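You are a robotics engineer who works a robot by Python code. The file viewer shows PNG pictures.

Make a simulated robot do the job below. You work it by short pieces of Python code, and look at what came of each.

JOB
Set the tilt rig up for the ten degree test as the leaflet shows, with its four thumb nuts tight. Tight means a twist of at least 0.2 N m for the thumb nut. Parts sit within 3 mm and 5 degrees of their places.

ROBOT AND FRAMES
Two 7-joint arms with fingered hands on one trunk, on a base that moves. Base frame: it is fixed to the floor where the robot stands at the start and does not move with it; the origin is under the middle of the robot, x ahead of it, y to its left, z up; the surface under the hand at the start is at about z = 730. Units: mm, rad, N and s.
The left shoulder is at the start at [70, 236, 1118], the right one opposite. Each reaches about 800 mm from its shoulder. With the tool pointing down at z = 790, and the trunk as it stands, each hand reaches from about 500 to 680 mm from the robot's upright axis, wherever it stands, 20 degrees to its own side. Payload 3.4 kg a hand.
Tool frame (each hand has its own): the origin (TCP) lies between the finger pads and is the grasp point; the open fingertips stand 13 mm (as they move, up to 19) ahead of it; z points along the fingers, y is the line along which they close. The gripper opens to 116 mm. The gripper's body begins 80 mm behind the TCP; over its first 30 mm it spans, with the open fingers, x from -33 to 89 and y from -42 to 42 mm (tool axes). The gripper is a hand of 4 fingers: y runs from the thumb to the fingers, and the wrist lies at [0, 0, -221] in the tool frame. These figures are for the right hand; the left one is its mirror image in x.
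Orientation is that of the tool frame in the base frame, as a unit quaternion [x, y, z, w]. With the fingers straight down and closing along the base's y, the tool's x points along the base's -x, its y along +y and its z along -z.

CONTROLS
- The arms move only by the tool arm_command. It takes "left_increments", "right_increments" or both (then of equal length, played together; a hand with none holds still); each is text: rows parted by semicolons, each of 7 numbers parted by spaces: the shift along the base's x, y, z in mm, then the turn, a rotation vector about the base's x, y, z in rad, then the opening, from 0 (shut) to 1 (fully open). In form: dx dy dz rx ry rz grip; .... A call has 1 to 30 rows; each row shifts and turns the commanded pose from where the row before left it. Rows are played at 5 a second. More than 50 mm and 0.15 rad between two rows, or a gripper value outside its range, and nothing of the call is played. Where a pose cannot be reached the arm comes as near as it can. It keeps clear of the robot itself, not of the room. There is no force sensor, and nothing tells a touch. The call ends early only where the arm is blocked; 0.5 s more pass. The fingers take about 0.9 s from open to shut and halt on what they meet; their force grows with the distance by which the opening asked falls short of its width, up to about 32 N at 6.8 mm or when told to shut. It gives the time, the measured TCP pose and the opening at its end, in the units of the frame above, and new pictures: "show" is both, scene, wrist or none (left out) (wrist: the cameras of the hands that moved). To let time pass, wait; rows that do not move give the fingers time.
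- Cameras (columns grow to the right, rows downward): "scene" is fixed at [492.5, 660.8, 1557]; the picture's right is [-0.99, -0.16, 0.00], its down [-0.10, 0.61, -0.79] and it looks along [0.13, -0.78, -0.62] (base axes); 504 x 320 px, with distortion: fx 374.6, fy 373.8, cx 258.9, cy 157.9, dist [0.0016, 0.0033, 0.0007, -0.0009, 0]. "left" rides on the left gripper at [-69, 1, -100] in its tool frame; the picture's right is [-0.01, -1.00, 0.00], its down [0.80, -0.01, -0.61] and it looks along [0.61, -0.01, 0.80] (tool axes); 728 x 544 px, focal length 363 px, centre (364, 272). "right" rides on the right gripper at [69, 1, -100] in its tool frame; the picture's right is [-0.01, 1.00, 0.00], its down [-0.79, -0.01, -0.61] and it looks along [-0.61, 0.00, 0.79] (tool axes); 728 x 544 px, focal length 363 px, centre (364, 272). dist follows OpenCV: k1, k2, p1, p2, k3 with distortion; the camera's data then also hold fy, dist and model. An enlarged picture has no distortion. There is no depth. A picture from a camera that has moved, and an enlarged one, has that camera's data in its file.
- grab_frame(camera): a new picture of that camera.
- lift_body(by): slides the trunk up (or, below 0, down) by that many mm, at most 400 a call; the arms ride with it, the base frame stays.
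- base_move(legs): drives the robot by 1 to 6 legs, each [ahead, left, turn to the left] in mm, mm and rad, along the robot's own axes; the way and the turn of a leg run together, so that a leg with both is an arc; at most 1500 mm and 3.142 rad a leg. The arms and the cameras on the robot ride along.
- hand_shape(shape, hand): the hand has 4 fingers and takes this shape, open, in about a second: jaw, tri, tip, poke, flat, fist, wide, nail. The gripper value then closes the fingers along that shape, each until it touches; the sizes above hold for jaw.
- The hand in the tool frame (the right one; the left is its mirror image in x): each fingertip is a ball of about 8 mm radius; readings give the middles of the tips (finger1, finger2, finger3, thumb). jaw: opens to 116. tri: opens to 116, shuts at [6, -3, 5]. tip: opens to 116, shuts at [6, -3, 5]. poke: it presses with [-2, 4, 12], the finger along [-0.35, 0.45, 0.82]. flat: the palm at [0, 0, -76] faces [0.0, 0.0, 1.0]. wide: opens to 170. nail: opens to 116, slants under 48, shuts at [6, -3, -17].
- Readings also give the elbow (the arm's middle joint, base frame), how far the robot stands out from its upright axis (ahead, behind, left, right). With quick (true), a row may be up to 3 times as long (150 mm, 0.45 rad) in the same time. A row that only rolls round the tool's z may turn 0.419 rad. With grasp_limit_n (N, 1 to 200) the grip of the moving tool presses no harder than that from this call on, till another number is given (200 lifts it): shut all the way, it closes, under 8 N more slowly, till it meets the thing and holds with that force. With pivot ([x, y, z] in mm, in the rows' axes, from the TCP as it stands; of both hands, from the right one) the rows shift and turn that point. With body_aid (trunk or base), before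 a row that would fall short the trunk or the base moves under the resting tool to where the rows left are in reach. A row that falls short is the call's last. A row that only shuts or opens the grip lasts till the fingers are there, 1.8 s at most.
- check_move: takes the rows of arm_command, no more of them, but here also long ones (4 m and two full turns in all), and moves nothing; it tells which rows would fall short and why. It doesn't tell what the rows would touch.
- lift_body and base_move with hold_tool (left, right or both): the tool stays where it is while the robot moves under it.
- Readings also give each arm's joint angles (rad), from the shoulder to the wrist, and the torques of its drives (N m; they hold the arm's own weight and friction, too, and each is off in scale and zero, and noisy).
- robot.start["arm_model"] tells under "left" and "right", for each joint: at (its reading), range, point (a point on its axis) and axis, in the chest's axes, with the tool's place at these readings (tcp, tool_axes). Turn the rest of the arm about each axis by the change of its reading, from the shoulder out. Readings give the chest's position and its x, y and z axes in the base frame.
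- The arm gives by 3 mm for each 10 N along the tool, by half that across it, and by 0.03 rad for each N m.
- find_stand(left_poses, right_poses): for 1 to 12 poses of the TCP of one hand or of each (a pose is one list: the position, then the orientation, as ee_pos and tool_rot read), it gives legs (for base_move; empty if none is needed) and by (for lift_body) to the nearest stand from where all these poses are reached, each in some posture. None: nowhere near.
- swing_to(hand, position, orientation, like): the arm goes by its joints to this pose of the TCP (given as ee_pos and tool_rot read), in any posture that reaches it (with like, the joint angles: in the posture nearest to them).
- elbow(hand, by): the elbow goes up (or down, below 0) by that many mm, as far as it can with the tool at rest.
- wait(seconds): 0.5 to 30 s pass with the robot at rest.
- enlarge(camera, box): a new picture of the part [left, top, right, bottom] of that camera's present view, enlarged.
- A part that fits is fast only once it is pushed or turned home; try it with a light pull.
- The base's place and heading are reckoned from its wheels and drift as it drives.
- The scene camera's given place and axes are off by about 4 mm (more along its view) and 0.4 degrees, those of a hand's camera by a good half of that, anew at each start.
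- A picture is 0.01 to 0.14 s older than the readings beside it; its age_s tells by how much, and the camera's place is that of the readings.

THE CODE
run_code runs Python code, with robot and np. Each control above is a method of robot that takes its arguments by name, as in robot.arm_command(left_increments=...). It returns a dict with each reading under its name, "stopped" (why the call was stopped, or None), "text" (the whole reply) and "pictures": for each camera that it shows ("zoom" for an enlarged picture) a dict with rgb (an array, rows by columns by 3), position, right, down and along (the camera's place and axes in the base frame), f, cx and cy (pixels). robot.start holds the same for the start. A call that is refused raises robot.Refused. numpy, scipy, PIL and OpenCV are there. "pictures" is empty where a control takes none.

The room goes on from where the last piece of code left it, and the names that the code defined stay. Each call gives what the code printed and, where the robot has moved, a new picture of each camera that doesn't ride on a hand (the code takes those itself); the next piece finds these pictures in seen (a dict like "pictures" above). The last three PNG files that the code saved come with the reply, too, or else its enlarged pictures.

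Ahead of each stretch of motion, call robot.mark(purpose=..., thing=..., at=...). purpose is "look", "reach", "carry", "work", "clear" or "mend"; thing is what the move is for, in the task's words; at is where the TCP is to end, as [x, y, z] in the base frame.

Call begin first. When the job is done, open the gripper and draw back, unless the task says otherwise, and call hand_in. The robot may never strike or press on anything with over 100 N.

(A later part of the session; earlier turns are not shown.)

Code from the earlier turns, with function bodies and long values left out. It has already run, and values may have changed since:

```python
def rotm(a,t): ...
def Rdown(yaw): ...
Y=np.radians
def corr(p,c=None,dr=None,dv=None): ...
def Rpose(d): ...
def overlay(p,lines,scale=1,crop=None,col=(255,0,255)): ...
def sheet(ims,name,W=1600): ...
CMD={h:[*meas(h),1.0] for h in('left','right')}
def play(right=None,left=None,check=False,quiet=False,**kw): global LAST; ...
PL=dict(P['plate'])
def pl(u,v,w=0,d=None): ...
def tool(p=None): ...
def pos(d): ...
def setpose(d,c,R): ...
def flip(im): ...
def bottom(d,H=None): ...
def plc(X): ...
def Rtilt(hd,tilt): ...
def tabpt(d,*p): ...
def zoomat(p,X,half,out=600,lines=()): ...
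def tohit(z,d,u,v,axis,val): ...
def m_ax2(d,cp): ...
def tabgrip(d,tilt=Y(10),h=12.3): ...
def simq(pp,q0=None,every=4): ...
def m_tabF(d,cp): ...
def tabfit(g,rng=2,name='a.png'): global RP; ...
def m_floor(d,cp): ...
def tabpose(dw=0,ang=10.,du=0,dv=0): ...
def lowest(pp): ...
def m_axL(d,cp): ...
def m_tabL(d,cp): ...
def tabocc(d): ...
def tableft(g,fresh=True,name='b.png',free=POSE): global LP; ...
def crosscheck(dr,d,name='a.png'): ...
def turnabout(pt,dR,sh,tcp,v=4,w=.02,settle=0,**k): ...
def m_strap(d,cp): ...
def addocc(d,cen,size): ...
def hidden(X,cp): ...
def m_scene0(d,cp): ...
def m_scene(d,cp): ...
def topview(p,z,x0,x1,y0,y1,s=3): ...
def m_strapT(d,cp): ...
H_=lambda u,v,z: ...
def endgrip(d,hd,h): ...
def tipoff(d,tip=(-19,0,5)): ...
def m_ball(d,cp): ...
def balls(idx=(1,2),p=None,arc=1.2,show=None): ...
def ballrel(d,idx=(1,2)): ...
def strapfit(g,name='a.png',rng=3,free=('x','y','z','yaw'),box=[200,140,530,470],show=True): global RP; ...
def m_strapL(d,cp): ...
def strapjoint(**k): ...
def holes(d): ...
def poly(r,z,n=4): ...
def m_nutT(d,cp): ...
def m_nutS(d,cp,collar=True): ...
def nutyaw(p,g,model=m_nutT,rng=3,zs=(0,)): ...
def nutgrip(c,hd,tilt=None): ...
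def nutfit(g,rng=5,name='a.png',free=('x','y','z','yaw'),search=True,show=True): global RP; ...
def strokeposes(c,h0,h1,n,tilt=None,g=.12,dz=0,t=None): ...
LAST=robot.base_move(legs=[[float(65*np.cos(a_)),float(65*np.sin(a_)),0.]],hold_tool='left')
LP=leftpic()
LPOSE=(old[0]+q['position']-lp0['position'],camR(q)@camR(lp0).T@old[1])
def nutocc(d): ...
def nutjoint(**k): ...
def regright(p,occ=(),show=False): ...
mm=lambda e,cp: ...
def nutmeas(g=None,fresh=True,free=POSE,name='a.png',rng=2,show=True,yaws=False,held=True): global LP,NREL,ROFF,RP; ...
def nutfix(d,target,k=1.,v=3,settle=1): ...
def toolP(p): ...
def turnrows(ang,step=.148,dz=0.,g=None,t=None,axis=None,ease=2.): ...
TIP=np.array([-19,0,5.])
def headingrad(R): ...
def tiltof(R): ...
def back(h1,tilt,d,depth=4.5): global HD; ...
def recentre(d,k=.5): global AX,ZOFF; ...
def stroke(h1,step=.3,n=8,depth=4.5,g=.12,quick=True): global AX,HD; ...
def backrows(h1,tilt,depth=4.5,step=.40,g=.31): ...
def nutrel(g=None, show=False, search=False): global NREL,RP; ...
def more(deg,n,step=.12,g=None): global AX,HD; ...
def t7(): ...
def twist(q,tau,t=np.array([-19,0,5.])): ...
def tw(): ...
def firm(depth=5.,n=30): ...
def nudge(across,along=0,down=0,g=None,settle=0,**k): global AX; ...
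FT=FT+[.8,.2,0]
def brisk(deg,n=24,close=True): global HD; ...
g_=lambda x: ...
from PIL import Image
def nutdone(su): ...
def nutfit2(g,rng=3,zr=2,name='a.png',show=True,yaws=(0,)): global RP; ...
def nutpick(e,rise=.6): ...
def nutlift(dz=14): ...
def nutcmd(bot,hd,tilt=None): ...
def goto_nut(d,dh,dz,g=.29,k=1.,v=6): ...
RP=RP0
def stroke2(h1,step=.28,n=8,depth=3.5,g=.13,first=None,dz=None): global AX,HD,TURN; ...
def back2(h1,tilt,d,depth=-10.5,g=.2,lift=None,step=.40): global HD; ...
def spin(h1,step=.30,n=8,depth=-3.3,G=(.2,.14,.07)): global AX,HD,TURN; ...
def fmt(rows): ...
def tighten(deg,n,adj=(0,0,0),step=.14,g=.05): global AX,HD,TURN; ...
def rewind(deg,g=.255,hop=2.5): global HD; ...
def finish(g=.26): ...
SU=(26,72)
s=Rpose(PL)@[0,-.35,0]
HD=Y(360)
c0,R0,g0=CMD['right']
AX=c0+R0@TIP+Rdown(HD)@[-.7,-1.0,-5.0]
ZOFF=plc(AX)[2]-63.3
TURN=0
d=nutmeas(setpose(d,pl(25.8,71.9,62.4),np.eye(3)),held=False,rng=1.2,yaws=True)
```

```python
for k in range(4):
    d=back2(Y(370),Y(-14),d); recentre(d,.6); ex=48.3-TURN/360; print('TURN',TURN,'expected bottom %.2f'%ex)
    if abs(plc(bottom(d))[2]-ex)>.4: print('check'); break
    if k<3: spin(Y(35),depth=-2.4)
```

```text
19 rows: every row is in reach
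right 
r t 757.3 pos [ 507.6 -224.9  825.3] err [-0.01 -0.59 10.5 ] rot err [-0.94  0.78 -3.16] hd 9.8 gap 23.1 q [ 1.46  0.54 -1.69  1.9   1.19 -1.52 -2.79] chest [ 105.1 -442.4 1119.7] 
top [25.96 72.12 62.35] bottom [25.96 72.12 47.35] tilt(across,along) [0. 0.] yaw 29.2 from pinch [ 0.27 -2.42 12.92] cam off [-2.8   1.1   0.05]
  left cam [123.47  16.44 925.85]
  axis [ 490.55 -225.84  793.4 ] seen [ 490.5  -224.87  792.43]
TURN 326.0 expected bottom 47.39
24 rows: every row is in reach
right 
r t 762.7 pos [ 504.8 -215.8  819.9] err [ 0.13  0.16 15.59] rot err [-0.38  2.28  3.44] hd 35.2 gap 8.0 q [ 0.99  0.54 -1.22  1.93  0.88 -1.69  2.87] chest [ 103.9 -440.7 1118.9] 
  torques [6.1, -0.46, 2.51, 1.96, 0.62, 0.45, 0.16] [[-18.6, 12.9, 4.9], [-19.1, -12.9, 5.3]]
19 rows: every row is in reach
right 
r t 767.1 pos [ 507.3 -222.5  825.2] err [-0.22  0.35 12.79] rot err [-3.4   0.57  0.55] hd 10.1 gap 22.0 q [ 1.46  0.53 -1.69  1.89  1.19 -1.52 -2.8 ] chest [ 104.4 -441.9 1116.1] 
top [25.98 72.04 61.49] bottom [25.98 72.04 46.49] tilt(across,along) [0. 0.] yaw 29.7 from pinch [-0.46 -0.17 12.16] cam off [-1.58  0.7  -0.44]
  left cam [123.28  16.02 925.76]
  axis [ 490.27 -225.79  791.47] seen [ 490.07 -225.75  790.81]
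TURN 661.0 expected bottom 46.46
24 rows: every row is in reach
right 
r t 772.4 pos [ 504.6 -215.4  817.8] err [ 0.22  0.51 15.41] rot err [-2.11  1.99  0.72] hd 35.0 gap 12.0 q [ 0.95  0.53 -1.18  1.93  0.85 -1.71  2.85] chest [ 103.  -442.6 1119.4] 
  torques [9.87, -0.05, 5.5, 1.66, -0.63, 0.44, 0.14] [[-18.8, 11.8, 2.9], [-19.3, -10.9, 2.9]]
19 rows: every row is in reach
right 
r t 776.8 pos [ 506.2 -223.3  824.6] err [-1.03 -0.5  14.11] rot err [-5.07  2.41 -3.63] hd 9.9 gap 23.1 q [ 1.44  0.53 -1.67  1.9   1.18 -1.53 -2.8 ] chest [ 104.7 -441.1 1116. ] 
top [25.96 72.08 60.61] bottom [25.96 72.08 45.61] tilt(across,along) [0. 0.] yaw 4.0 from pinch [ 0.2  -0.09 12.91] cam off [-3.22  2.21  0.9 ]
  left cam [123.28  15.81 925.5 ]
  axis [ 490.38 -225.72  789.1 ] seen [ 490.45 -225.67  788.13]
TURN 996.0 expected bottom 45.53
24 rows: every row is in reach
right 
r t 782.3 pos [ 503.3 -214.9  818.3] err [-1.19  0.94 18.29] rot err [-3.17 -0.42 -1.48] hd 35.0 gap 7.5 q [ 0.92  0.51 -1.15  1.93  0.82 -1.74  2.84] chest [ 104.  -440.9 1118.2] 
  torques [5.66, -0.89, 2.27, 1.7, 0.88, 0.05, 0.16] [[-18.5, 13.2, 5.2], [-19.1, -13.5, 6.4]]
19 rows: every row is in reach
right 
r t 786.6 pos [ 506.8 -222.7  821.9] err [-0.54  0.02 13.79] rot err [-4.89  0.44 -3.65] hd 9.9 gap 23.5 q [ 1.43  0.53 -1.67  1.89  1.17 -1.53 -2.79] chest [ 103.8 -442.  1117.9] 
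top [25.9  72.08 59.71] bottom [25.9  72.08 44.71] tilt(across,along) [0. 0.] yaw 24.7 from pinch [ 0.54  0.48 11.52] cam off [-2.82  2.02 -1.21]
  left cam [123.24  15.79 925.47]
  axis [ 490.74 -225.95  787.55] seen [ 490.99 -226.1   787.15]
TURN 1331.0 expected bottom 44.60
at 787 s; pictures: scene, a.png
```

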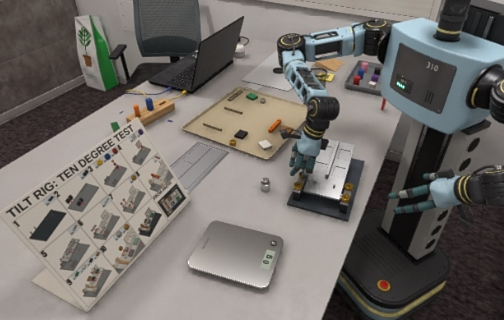

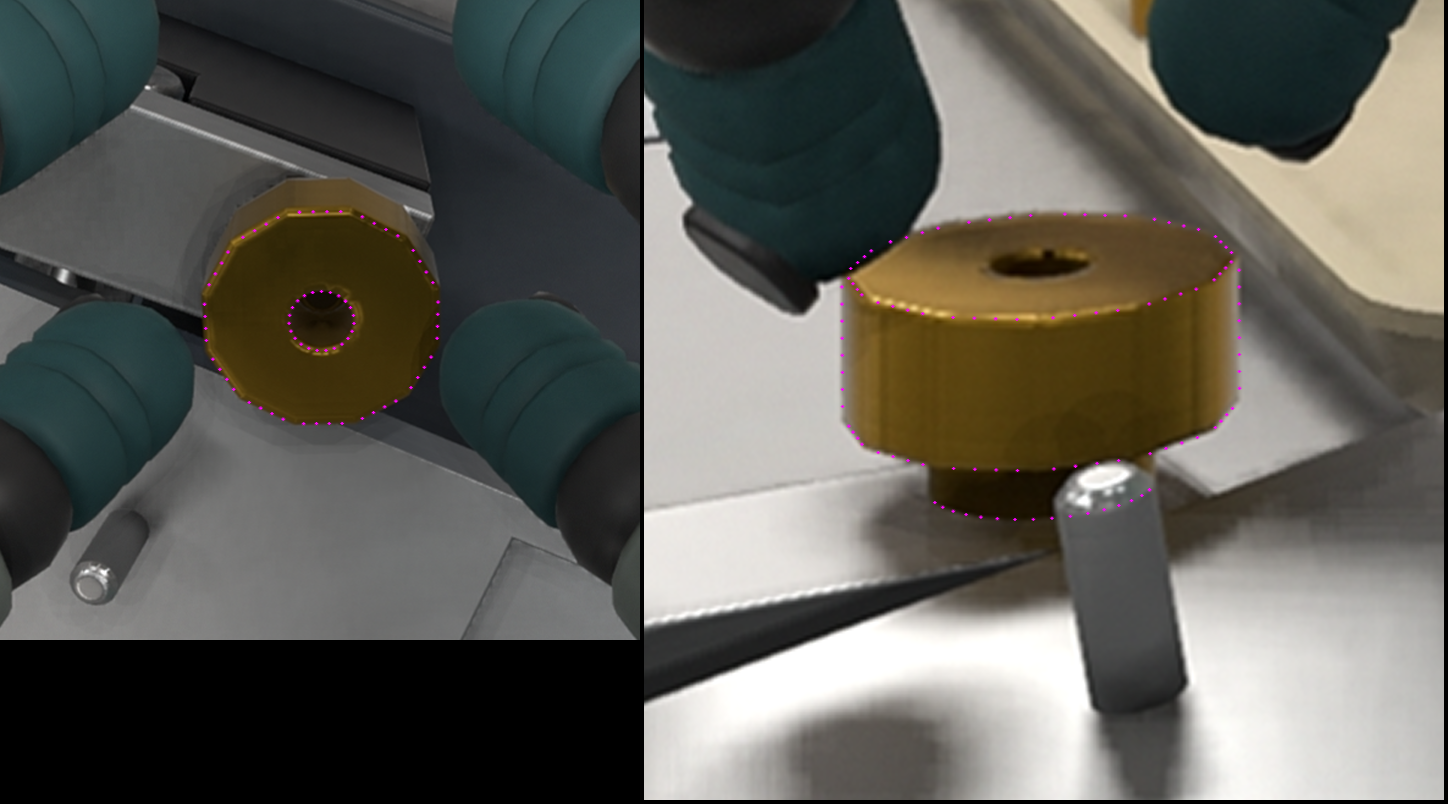

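```python
spin(Y(135),step=.26,depth=-1.8); tw(); AX=AX+[0,0,.15]
d=back2(Y(228),Y(-22),d,depth=-5.5,g=.275,lift=10,step=.3); recentre(d,.8); print(ZOFF)
```

```text
20 rows: every row is in reach
right 
r t 791.2 pos [ 479.8 -214.9  814.8] err [ 1.24 -1.13 16.65] rot err [-3.49  0.17  0.01] hd 135.0 gap 10.8 q [ 1.03  0.62 -1.21  1.83  1.28 -1.49  1.01] chest [ 105.3 -442.6 1119. ] 
  torques [7.89, 0.25, 4.17, 1.45, 0.19, 0.44, 0.06] [[-19.7, 12.0, 3.5], [-18.7, -12.3, 3.5]]
  twist 0.07 moments [-0.08  0.47  0.06]
10 rows: every row is in reach
right 
r t 793.7 pos [ 479.  -238.9  819.2] err [-1.21 -1.25 14.9 ] rot err [-5.89 -3.39  0.57] hd 227.9 gap 32.0 q [ 1.24  0.39 -1.41  1.44  1.56 -1.8  -0.66] chest [ 104.7 -441.9 1118.5] 
top [25.78 72.24 59.19] bottom [25.78 72.24 44.19] tilt(across,along) [0. 0.] yaw 14.7 from pinch [-1.71 -0.25  6.31] cam off [ 0.59  3.09 -1.08]
  left cam [123.13  15.76 925.62]
  axis [ 491.81 -225.07  786.41] seen [ 492.08 -224.85  786.24]
-15.114468517715181
at 794 s; pictures: scene, a.png
```

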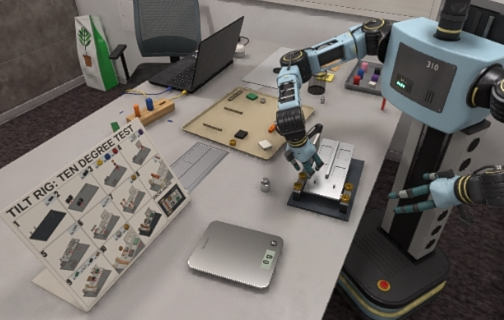

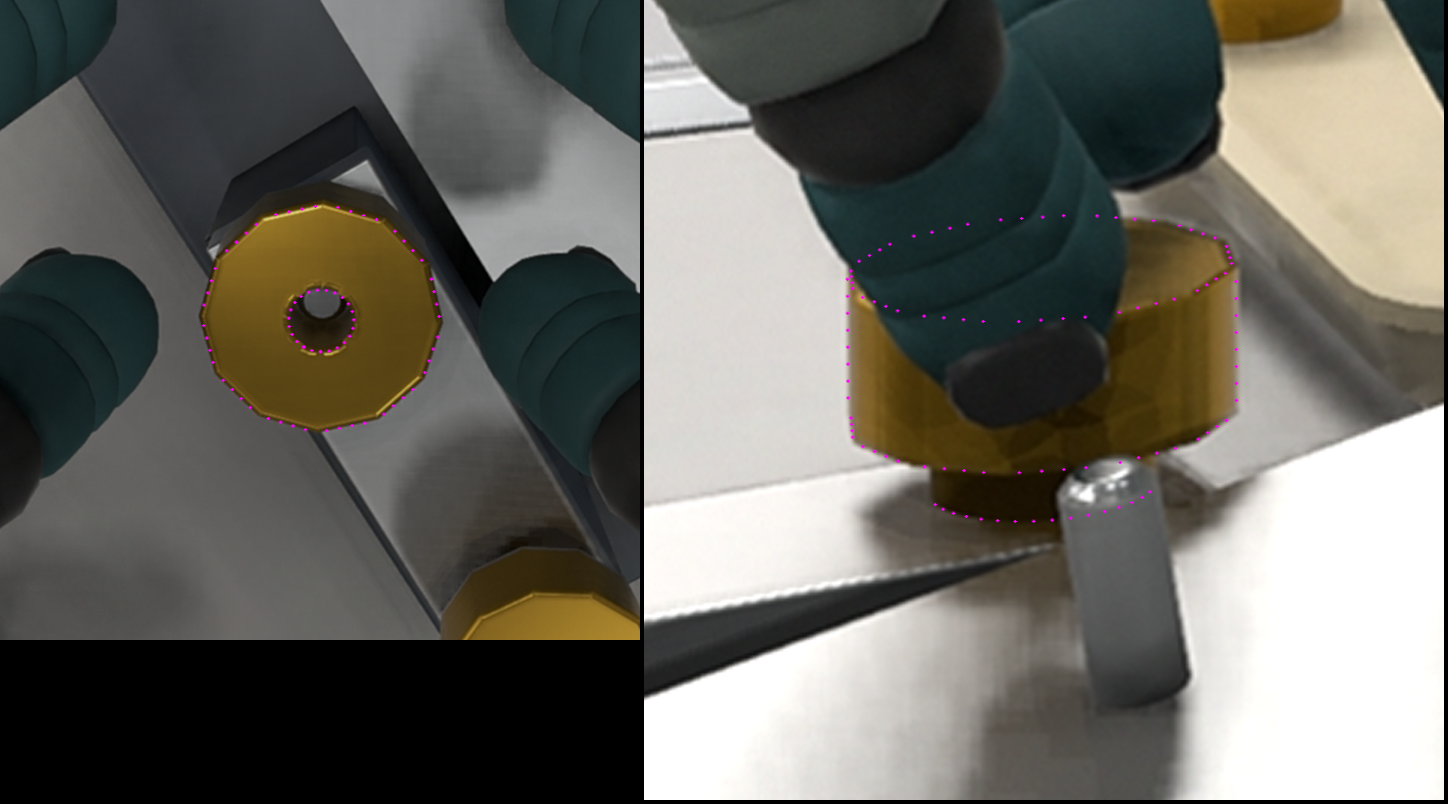

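```python
c0,R0,g0=CMD['right']; p0=c0+R0@TIP; p1=AX-[0,0,4.8]; s=p1-p0; print(s); rows=[]
for a,b_ in((.7,.25),(1,.55),(1,.82),(1,1)):
    R=Rtilt(HD-Y(3)*b_,Y(-22)); rows.append([p0+[s[0]*a,s[1]*a,s[2]*b_]-R@TIP,R,.265])
play(rows); HD-=Y(3)
d=nutmeas(setpose(d,pl(25.8,72.2,59.2),Rpose(d)),held=False,rng=1.2,free=['x','y','z','yaw']); tw(); print(LAST['right_joint torques'],LAST['right_fingertips'])
```

```text
[  1.07   0.88 -10.95]
r t 795.0 pos [ 480.  -237.6  807.2] err [-0.68 -1.4  13.84] rot err [-1.43 -1.24  0.95] hd 225.0 gap 30.6 q [ 1.21  0.39 -1.41  1.43  1.55 -1.77 -0.63] chest [ 104.7 -441.9 1118.5] 
top [25.78 72.31 59.22] bottom [25.78 72.31 44.22] tilt(across,along) [0. 0.] yaw 15.4 from pinch [-0.21 -0.63 -5.31] cam off [0.13 2.69 0.53]
  twist 0.05 moments [-0.06  0.46  0.04]
[12.09, -0.12, 6.21, 2.05, 0.39, -0.22, 0.04] [[19.5, 22.4, 5.0], [-18.7, 23.0, 4.8], [-18.4, -22.6, 4.8], [19.3, -23.6, 5.0]]
at 795 s; pictures: scene, a.png
```

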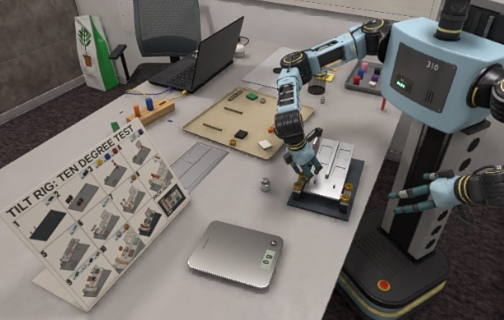

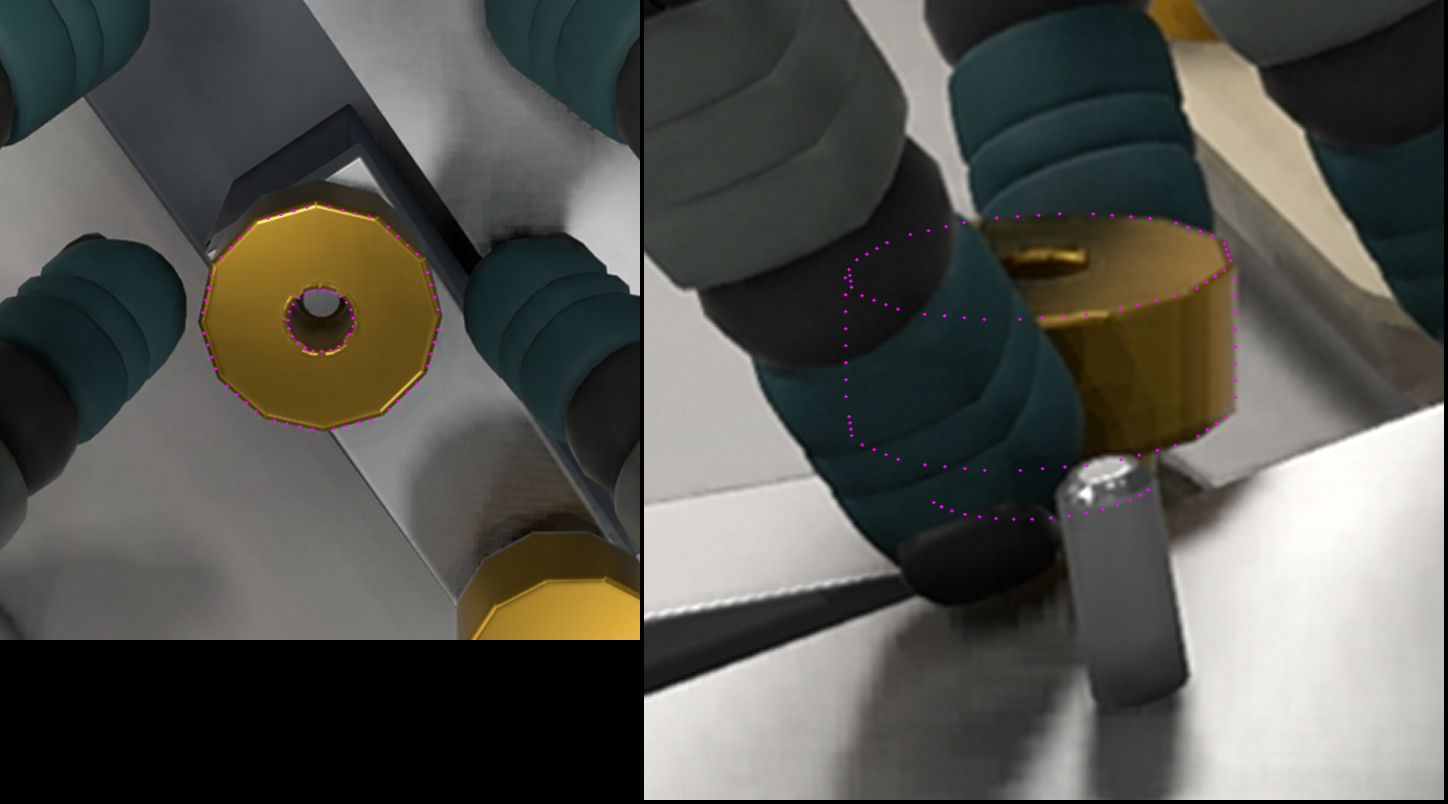

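```python
y0=d['yaw']; tighten(78,16,adj=(.4,-.5,-.4))
p_,R_=tool(); NREL=(FT+R_.T@[0,0,4.8],R_.T@rotm([0,0,1],y0-Y(76))); d2=nutrel(show='a.png'); print('turned (mod 30)',np.degrees(y0-d2['yaw'])%30)
```

```text
r t 798.4 pos [ 480.3 -218.8  808.3] err [ 1.62 -1.67 14.54] rot err [-3.75 -2.8  -2.15] hd 146.8 gap 19.8 q [ 1.04  0.68 -1.25  1.76  1.46 -1.37  0.68] chest [ 104.7 -442.  1119.4] 
[11.6, -3.05, 7.39, 3.58, 1.12, 1.31, 0.13] [[-19.3, 15.6, 2.4], [-19.2, -17.4, 3.3]]
  twist 0.16 moments [-0.32  1.69  0.13]
cmd hd 147.0 nut-hand 4.2 from pinch [ 2.98 -0.89 -4.81] t5-7 [1.12, 1.31, 0.13] rot err z -2.2 tips [-19.3  15.6   2.4 -19.2 -17.4   3.3]
turned (mod 30) 29.410472489646793
at 801 s; pictures: scene, a.png
```

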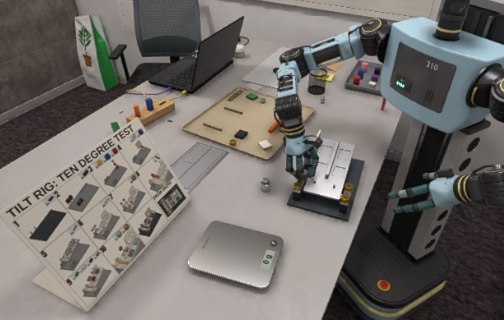

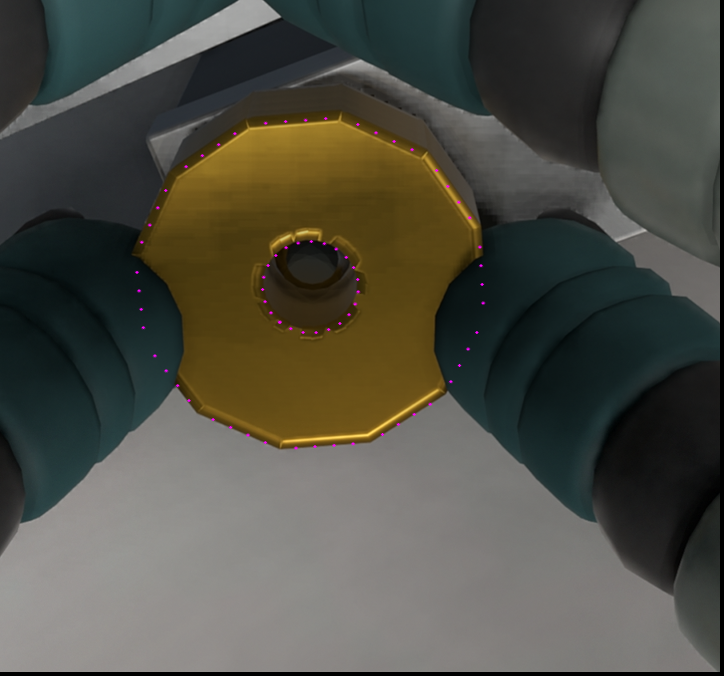

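```python
rewind(68,g=.25)
d=nutmeas(setpose(d,pl(25.8,72.2,59.2),rotm([0,0,1],d2['yaw'])),held=False,rng=1.2,free=['x','y','z','yaw']); tw(); print(LAST['right_fingertips'],LPOSE[0],'nut-hand',(np.degrees(d['yaw']-headingrad(toolP(RP)[1])))%30-15)
```

```text
r t 805.8 pos [ 477.6 -234.7  810.2] err [-1.39  0.04 16.44] rot err [ 0.61  0.31 -0.36] hd 215.0 gap 28.3 q [ 1.19  0.43 -1.37  1.46  1.57 -1.74 -0.47] chest [ 104.5 -439.3 1118. ] 
top [25.73 72.26 59.21] bottom [25.73 72.26 44.21] tilt(across,along) [0. 0.] yaw 16.1 from pinch [-0.26 -0.5  -3.36] cam off [-0.11  3.03  0.43]
  twist 0.04 moments [-0.03  0.47  0.04]
[[18.7, 21.9, 4.4], [-18.7, 22.8, 5.4], [-18.5, -23.5, 5.2], [18.9, -22.2, 5.2]] [123.11  15.66 925.49] nut-hand -3.7227679156916906
at 806 s; pictures: scene, a.png
```

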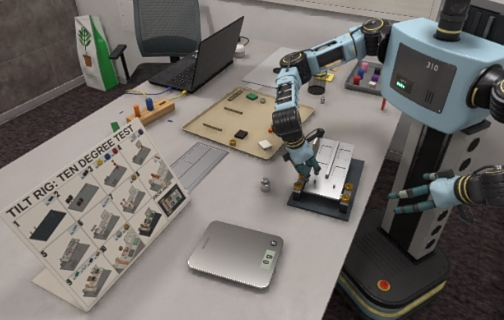

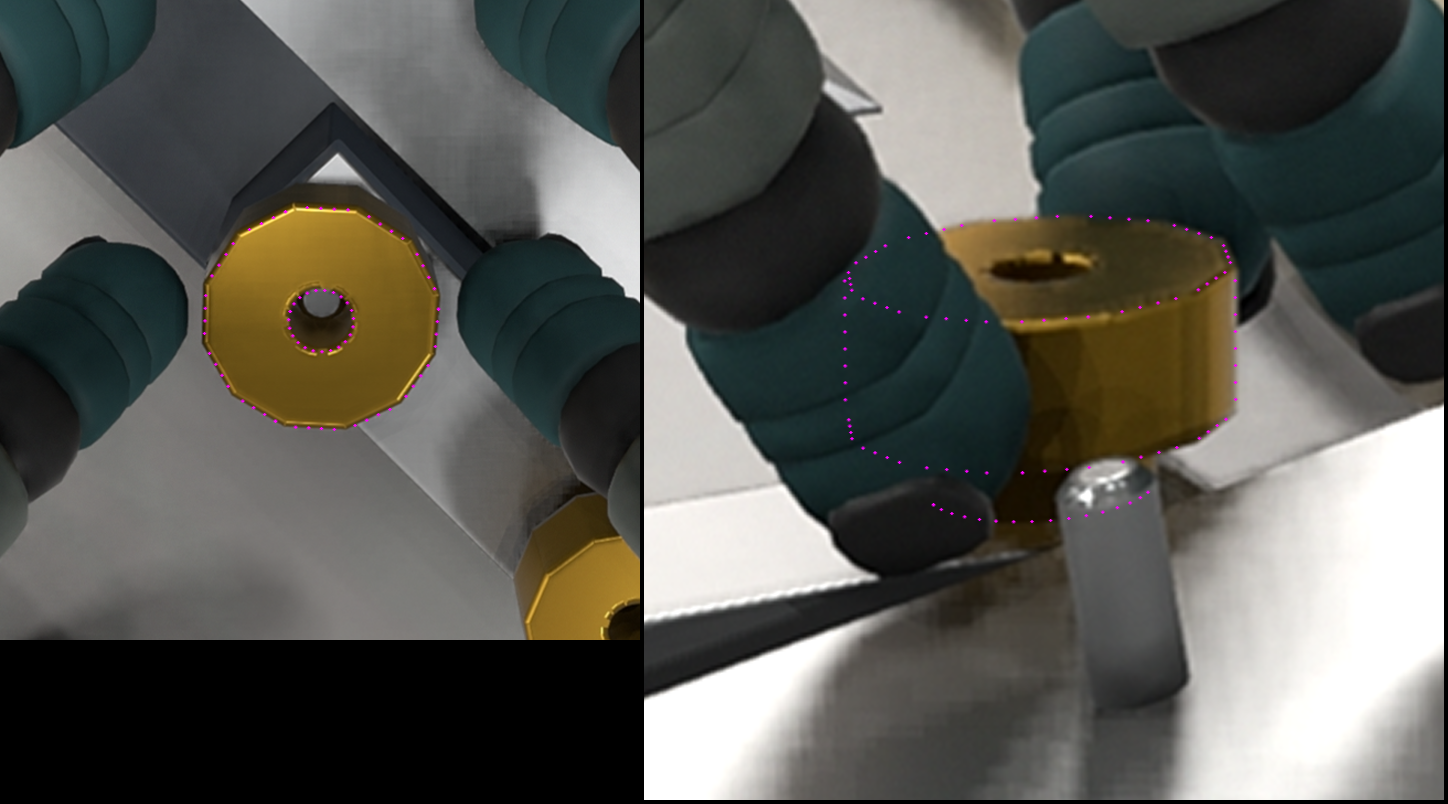

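```python
y0=d['yaw']; tighten(60,19,adj=(.7,-.4,1.7))
p_,R_=tool(); NREL=(FT+R_.T@[0,0,4.8],R_.T@rotm([0,0,1],y0-Y(52))); d2=nutrel(show='a.png'); print('turned (mod 30)',np.degrees(y0-d2['yaw'])%30)
```

```text
r t 808.6 pos [ 464.9 -216.4  807.6] err [-12.37   3.38  15.54] rot err [ 4.72 12.6  12.91] hd 155.7 gap 10.2 q [ 1.06  0.65 -1.28  1.73  1.52 -1.39  0.53] chest [ 100.  -439.4 1119. ] 
[13.9, 14.48, 7.57, -6.68, -5.27, -2.05, 0.24] [[-18.9, 9.7, 4.4], [-19.2, -8.8, 2.7]]
  twist 0.33 moments [-0.93 -5.7   0.24]
cmd hd 155.0 nut-hand -2.5 from pinch [ 3.32  0.09 -4.8 ] t5-7 [-5.27, -2.05, 0.24] rot err z 12.9 tips [-18.9   9.7   4.4 -19.2  -8.8   2.7]
turned (mod 30) 27.879854515429813
at 809 s; pictures: scene, a.png
```

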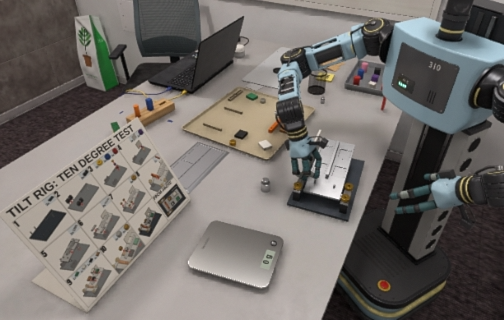

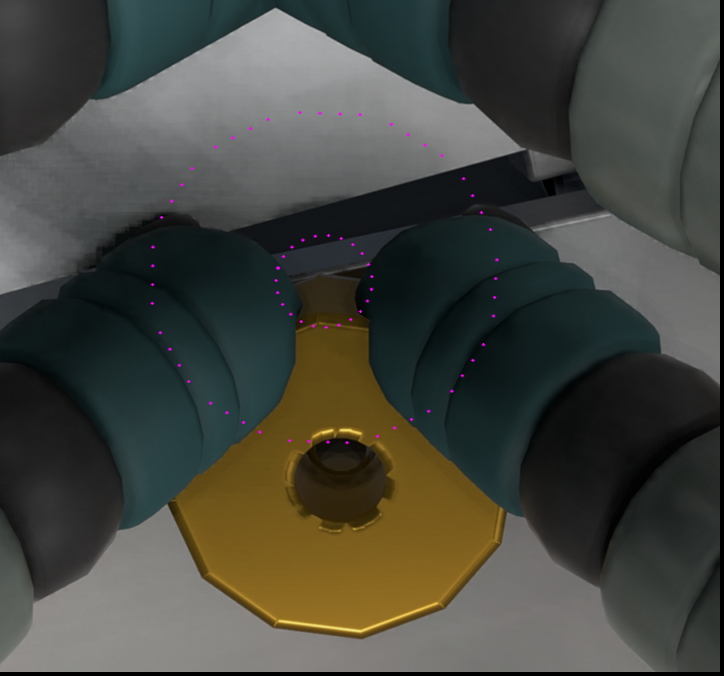

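```python
robot.mark(purpose='mend',thing='fourth thumb nut',at=(CMD['right'][0]+[0,0,21]).round().tolist())
c0,R0,g0=CMD['right']; play([[c0+[0,0,2.5],R0,.16],[c0+[0,0,5],R0,.25],[c0+[0,0,6.5],R0,.26]])
d=nutmeas(setpose(d,pl(25.8,72.2,59.2),np.eye(3)),held=False,rng=2,yaws=True,free=['x','y','z','yaw']); tw(); print(LAST['right_fingertips'],LPOSE[0],'turned (mod 30)',np.degrees(y0-d['yaw'])%30)
sheet([flip(overlay(LP,m_scene(PL,corr(LP)['position']),.9))],'b.png',1990)
```

```text
r t 809.7 pos [ 476.2 -219.6  813.6] err [-1.07  0.18 15.04] rot err [-0.86 -0.24 -1.09] hd 154.9 gap 31.4 q [ 1.08  0.67 -1.27  1.74  1.52 -1.41  0.54] chest [ 104.4 -440.6 1119.9] 
top [25.82 72.91 59.03] bottom [25.82 72.91 44.03] tilt(across,along) [0. 0.] yaw 13.4 from pinch [-1.03  0.49 -0.  ] cam off [-0.14  1.33 -0.42]
  twist 0.05 moments [0.05 0.35 0.05]
[[19.2, 22.8, 4.5], [-18.7, 23.8, 3.7], [-18.6, -23.3, 5.2], [18.5, -23.6, 4.1]] [122.76  15.18 924.96] turned (mod 30) 2.7387118901610563
at 810 s; pictures: scene, a.png, b.png
```

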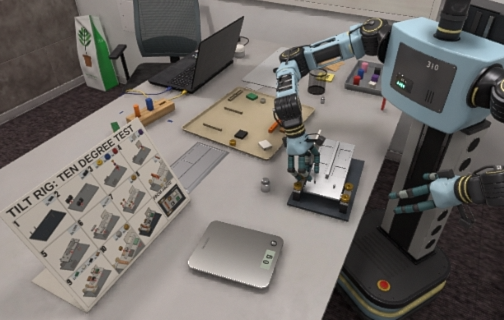

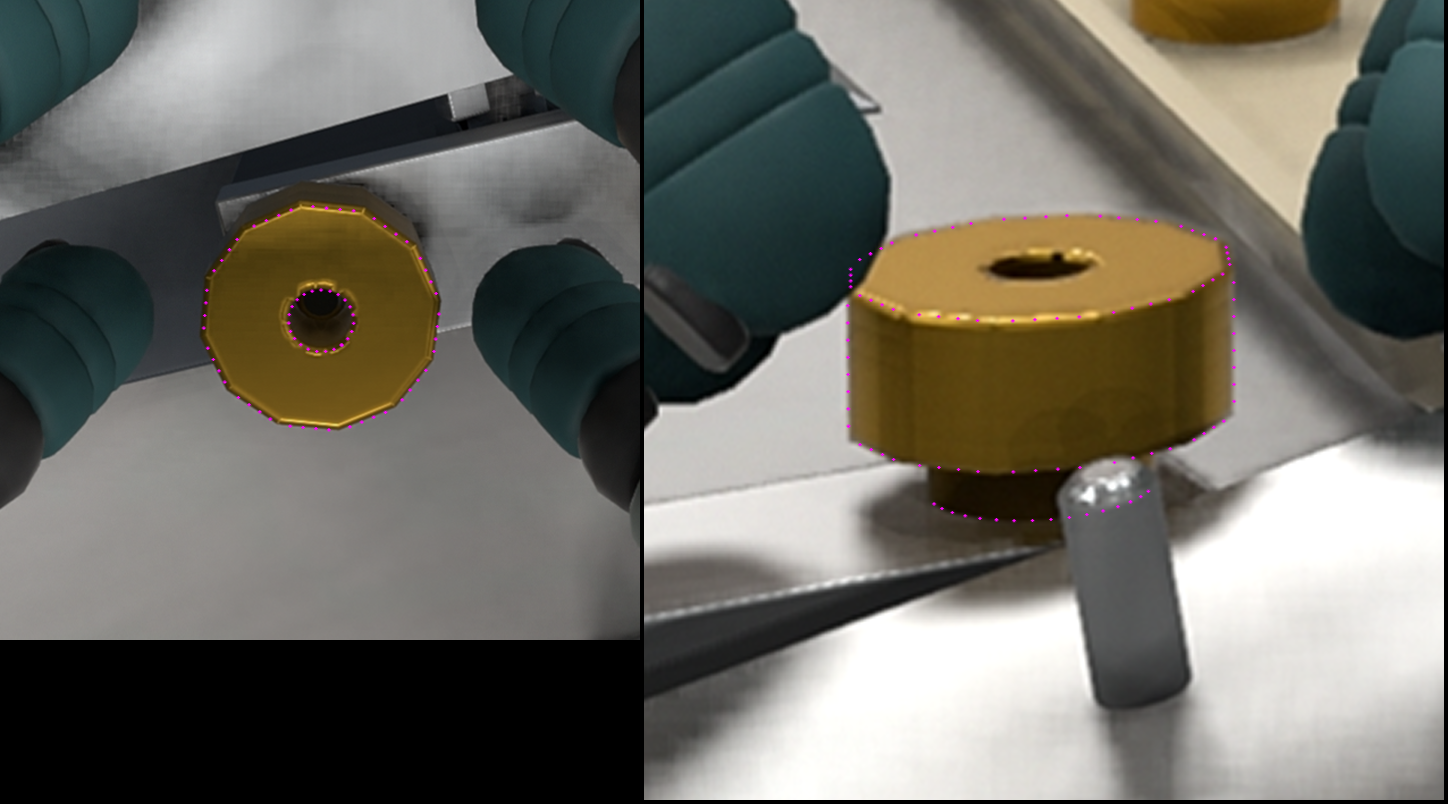

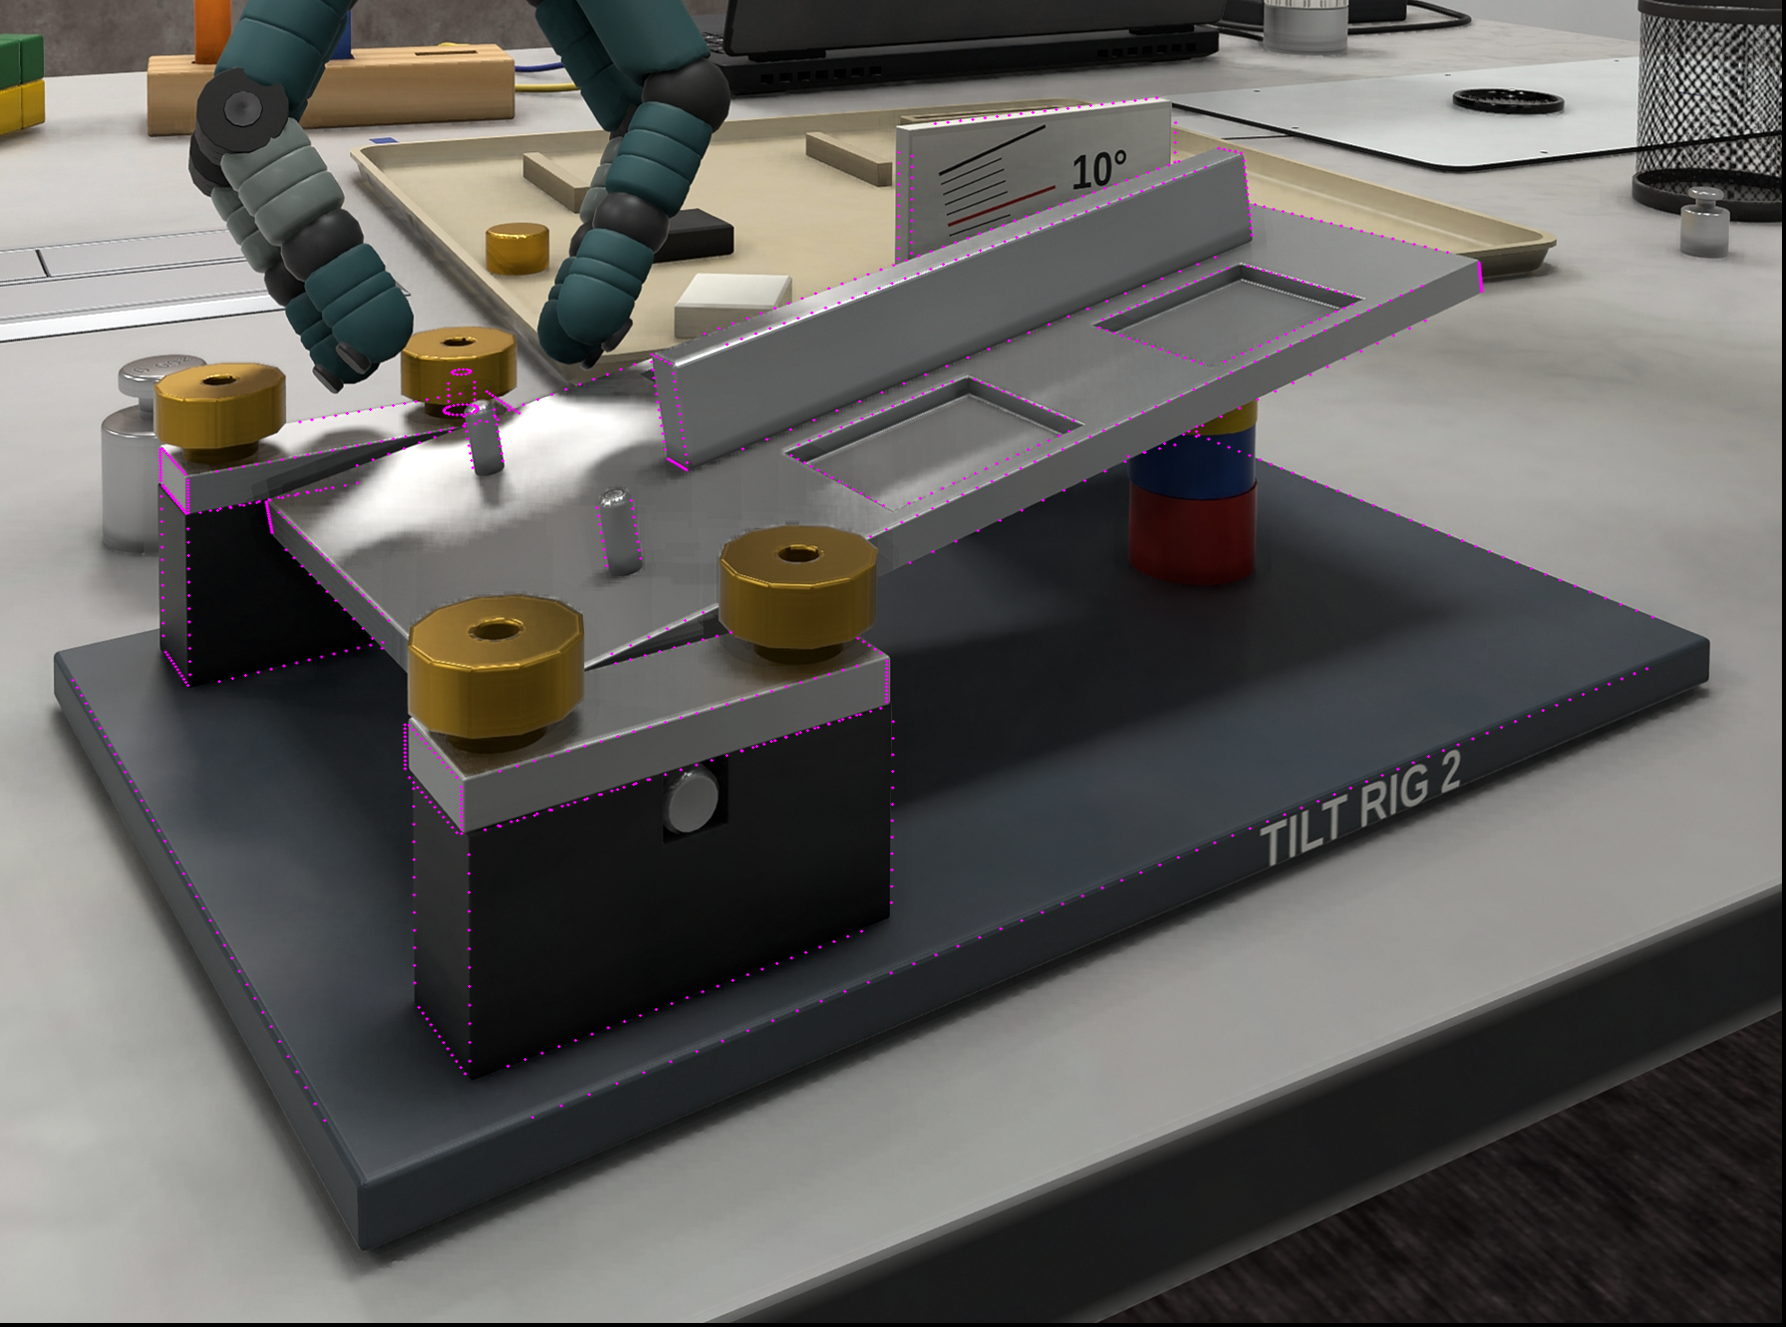

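```python
import os,glob
print(os.getcwd()); f=sorted(glob.glob('*.png'),key=os.path.getmtime); print(len(f),f[-12:])
z=robot.enlarge(camera='right',box=[330,260,400,312]); print(z['text'][:600]); print({k:v for k,v in z['pictures']['zoom'].items() if k!='rgb'})
Image.fromarray(z['pictures']['zoom']['rgb']).save('a.png')
```

```text
/workdir/runs/start0
3 ['c.png', 'a.png', 'b.png']
10.40 times; it has an f, cx and cy of its own
{'position': array([ 453.9, -209. ,  931.7]), 'right': array([ 0.43,  0.9 , -0.  ]), 'down': array([ 0.87, -0.42,  0.26]), 'along': array([ 0.24, -0.12, -0.96]), 'f': 3771.2, 'cx': 353.6, 'cy': 126.4, 'age_s': 0.042}
at 810 s; pictures: a.png
```

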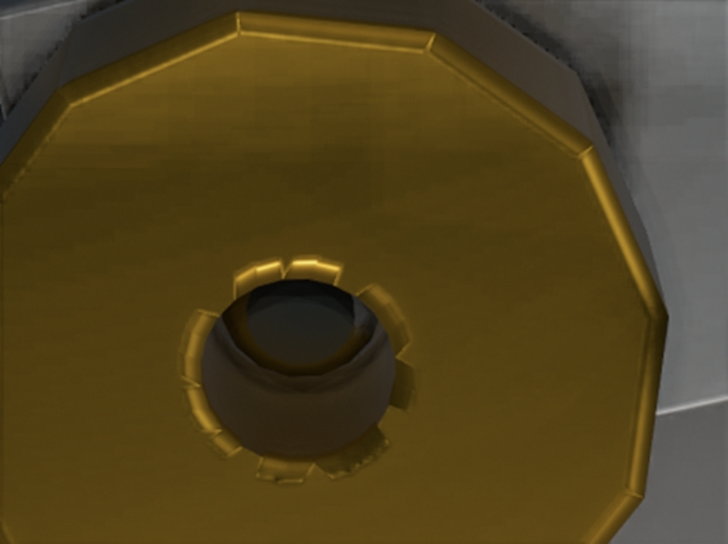

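```python
def ready(h1,tilt,d,depth=5.0,g=.25,k=1.):
    global HD,AX
    c0,R0,g0=CMD['right']; p_,R_=toolP(RP); e=pos(d)-(p_+R_@FT); p0=c0+R0@TIP; AX=p0+e; t0=tiltof(R0)
    p1=AX-[0,0,depth]+Rdown(h1)@[.5,0,0]; n=max(4,int(abs(h1-HD)/.2)+3); S=np.cumsum(np.minimum(1,np.minimum((np.arange(n)+1)/2,(n-np.arange(n))/3))); S/=S[-1]; rows=[]
    for s in S:
        R=Rtilt(HD+(h1-HD)*s,t0+(tilt-t0)*s); rows.append([p0+(p1-p0)*[s,s,s*s]-R@TIP,R,g])
    play(rows,quick=True); HD=h1
    return look4(d)
def look4(d,yaws=False):
    d=nutmeas(setpose(d,pl(SU[0]-.2,SU[1]+.2,59.1),Rpose(d)),held=False,rng=1.2,yaws=yaws,free=['x','y','z','yaw']); tw()
    print('  nut-hand %.1f'%((np.degrees(d['yaw']-headingrad(toolP(RP)[1])))%30-15),LPOSE[0]); return d
robot.mark(purpose='work',thing='fourth thumb nut',at=(CMD['right'][0]+[0,-12,10]).round().tolist())
d=ready(Y(214.5),Y(-18),d)
```

```text
r t 811.8 pos [ 477.7 -236.1  808.1] err [-0.95 -0.03 15.67] rot err [-7.46 -0.98 -0.5 ] hd 214.3 gap 29.0 q [ 1.19  0.46 -1.38  1.53  1.51 -1.71 -0.42] chest [ 104.7 -440.5 1119.9] 
top [25.85 72.62 59.18] bottom [25.85 72.62 44.18] tilt(across,along) [0. 0.] yaw 11.8 from pinch [ 0.09  0.64 -5.12] cam off [ 0.91  3.09 -1.57]
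  twist 0.04 moments [0.04 0.26 0.04]
  nut-hand -7.5 [122.77  15.06 925.02]
at 812 s; pictures: scene, a.png
```

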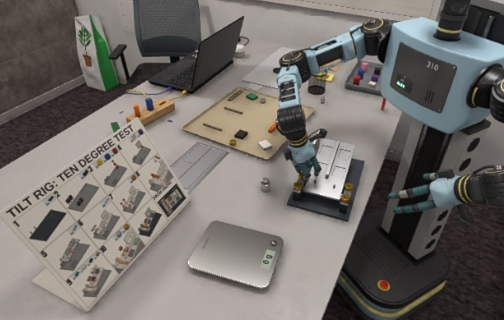

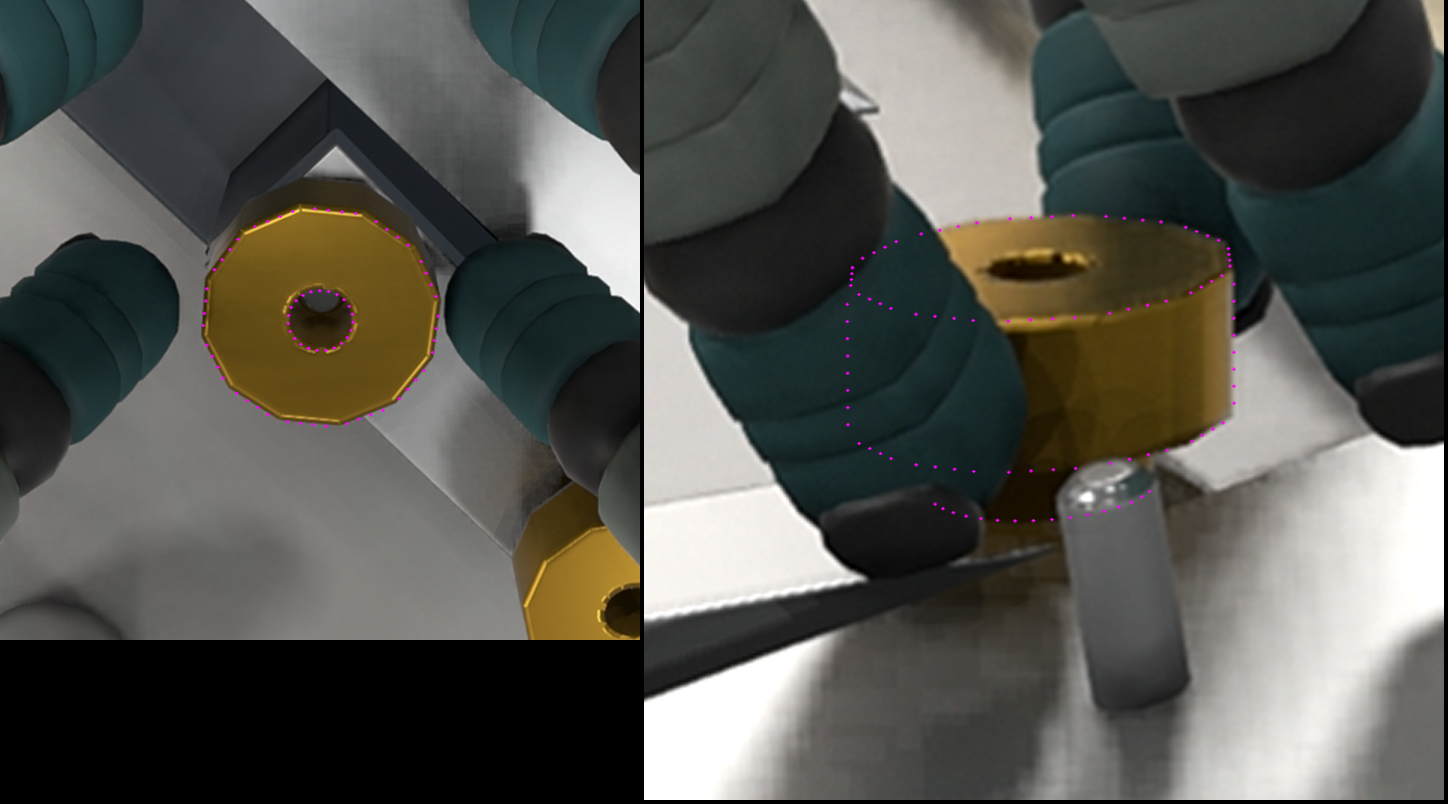

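```python
def snap(deg,n,adj=(0,0,0),g=.07,go=.245,rise=2.):
    global HD,TURN
    c0,R0,g0=CMD['right']; v=Rdown(HD)@np.array(adj,float); ax=c0+R0@TIP+v
    A=[(-.012,1,.21),(-.024,1,.13),(-.036,1,g),(-.05,1,g)]; rest=Y(deg)-.05; m=int(np.ceil(rest/.145)); A+=[(-.05-rest*(k+1)/m,1,g) for k in range(m)]
    rows=[[ax+rotm([0,0,1],a)@(c0+v*k-ax),rotm([0,0,1],a)@R0,gg] for a,k,gg in A]
    play(rows,grasp_limit_n=n); L=LAST; pic=robot.enlarge(camera='right',box=[290,230,440,342])['pictures']['zoom']['rgb']
    c0,R0,_=CMD['right']; play([[c0+[0,0,rise],R0,go]],quiet=True); HD-=Y(deg); TURN+=deg
    T,M=twist(L['right_joint angles'],L['right_joint torques']); print('TWIST %.2f'%T,M,L['right_fingertips'][1:3]); Image.fromarray(pic).save('b.png')
y0=d['yaw']; snap(26,25,adj=(.4,.6,0)); d=look4(d,True); print('turned (mod 30)',np.degrees(y0-d['yaw'])%30)
```

```text
r t 813.8 pos [ 473.7 -229.4  806.6] err [-1.55 -0.51 14.17] rot err [-3.86 -0.3   6.27] hd 188.8 gap 13.2 q [ 1.14  0.53 -1.33  1.61  1.51 -1.6  -0.  ] chest [ 105.  -440.2 1120. ] 
TWIST 0.29 [-0.36  0.54  0.25] [[-18.8, 17.3, 3.7], [-19.3, -16.8, 4.2]]
top [25.66 72.64 59.17] bottom [25.66 72.64 44.17] tilt(across,along) [0. 0.] yaw 6.9 from pinch [-0.81  0.2  -2.59] cam off [ 0.94  2.49 -0.77]
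  twist 0.10 moments [-0.04  0.32  0.09]
  nut-hand 13.5 [122.77  14.87 924.97]
turned (mod 30) 4.855165692291248
at 815 s; pictures: scene, b.png, a.png
```

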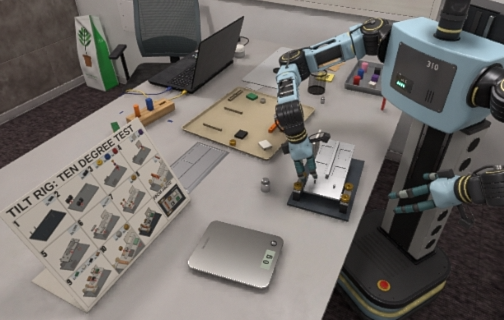

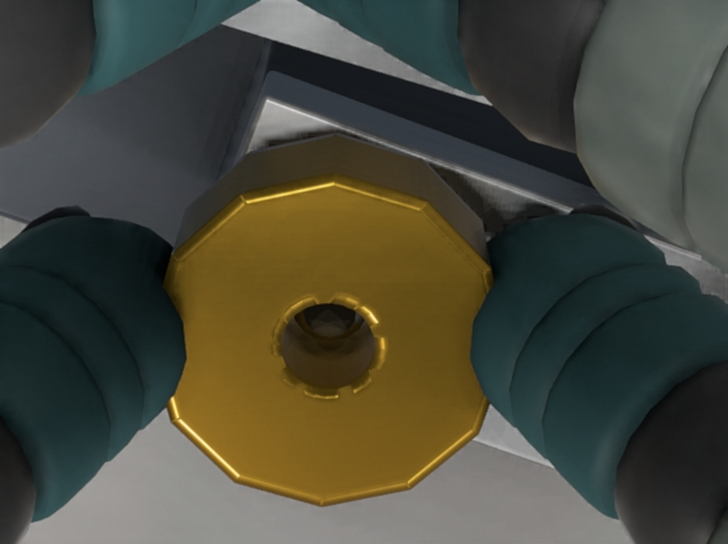

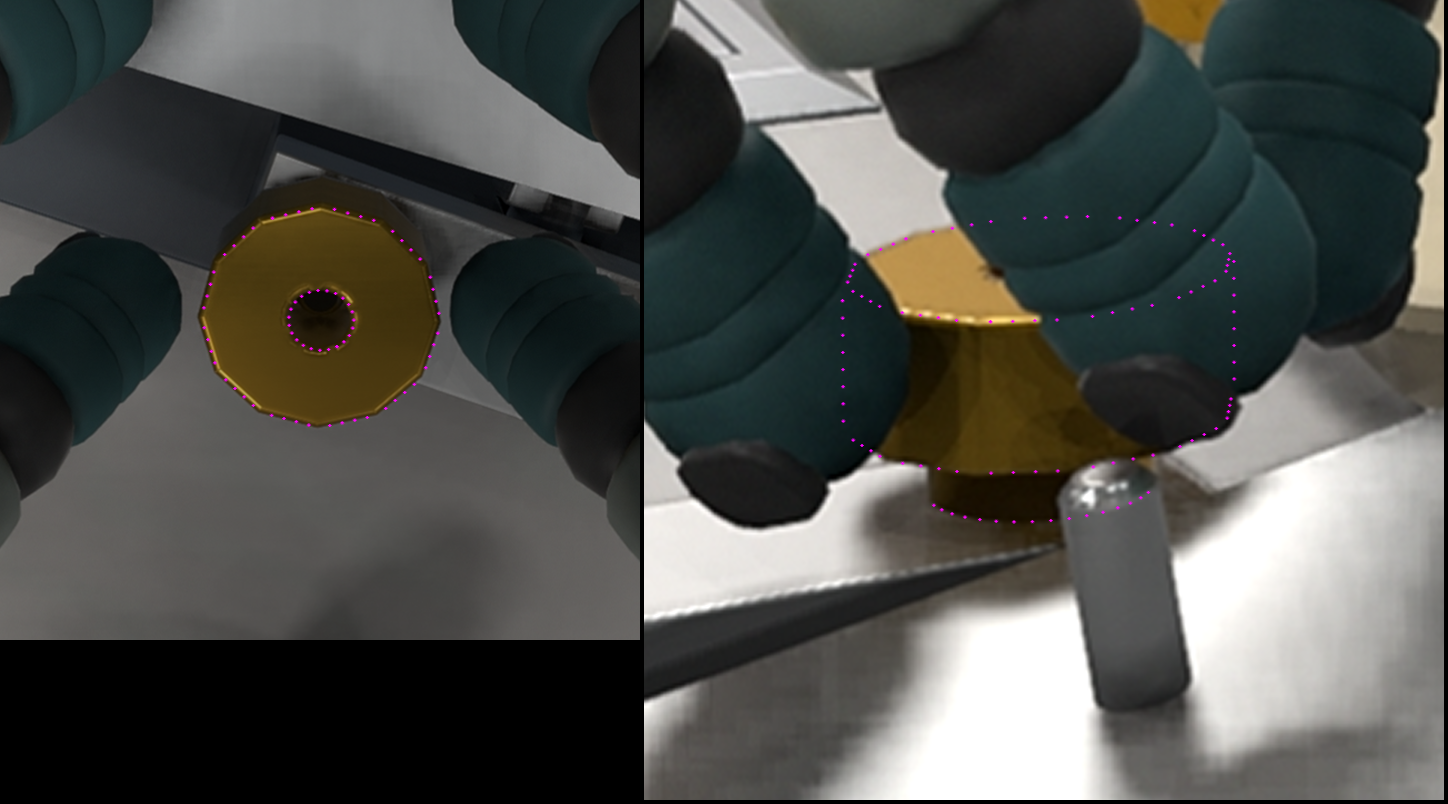

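```python
d=ready(Y(205.5),Y(-22),d,depth=5.0)
```

```text
r t 816.1 pos [ 476.9 -233.6  807. ] err [-0.81 -0.47 13.85] rot err [ 0.07 -0.42 -1.51] hd 205.4 gap 29.6 q [ 1.16  0.46 -1.34  1.48  1.57 -1.7  -0.32] chest [ 104.8 -440.  1120. ] 
top [25.73 72.72 59.11] bottom [25.73 72.72 44.11] tilt(across,along) [0. 0.] yaw 7.1 from pinch [-0.83  0.99 -5.79] cam off [ 2.77  2.66 -0.12]
  twist 0.04 moments [0.04 0.38 0.04]
  nut-hand -3.2 [122.92  14.96 925.  ]
at 816 s; pictures: scene, a.png
```

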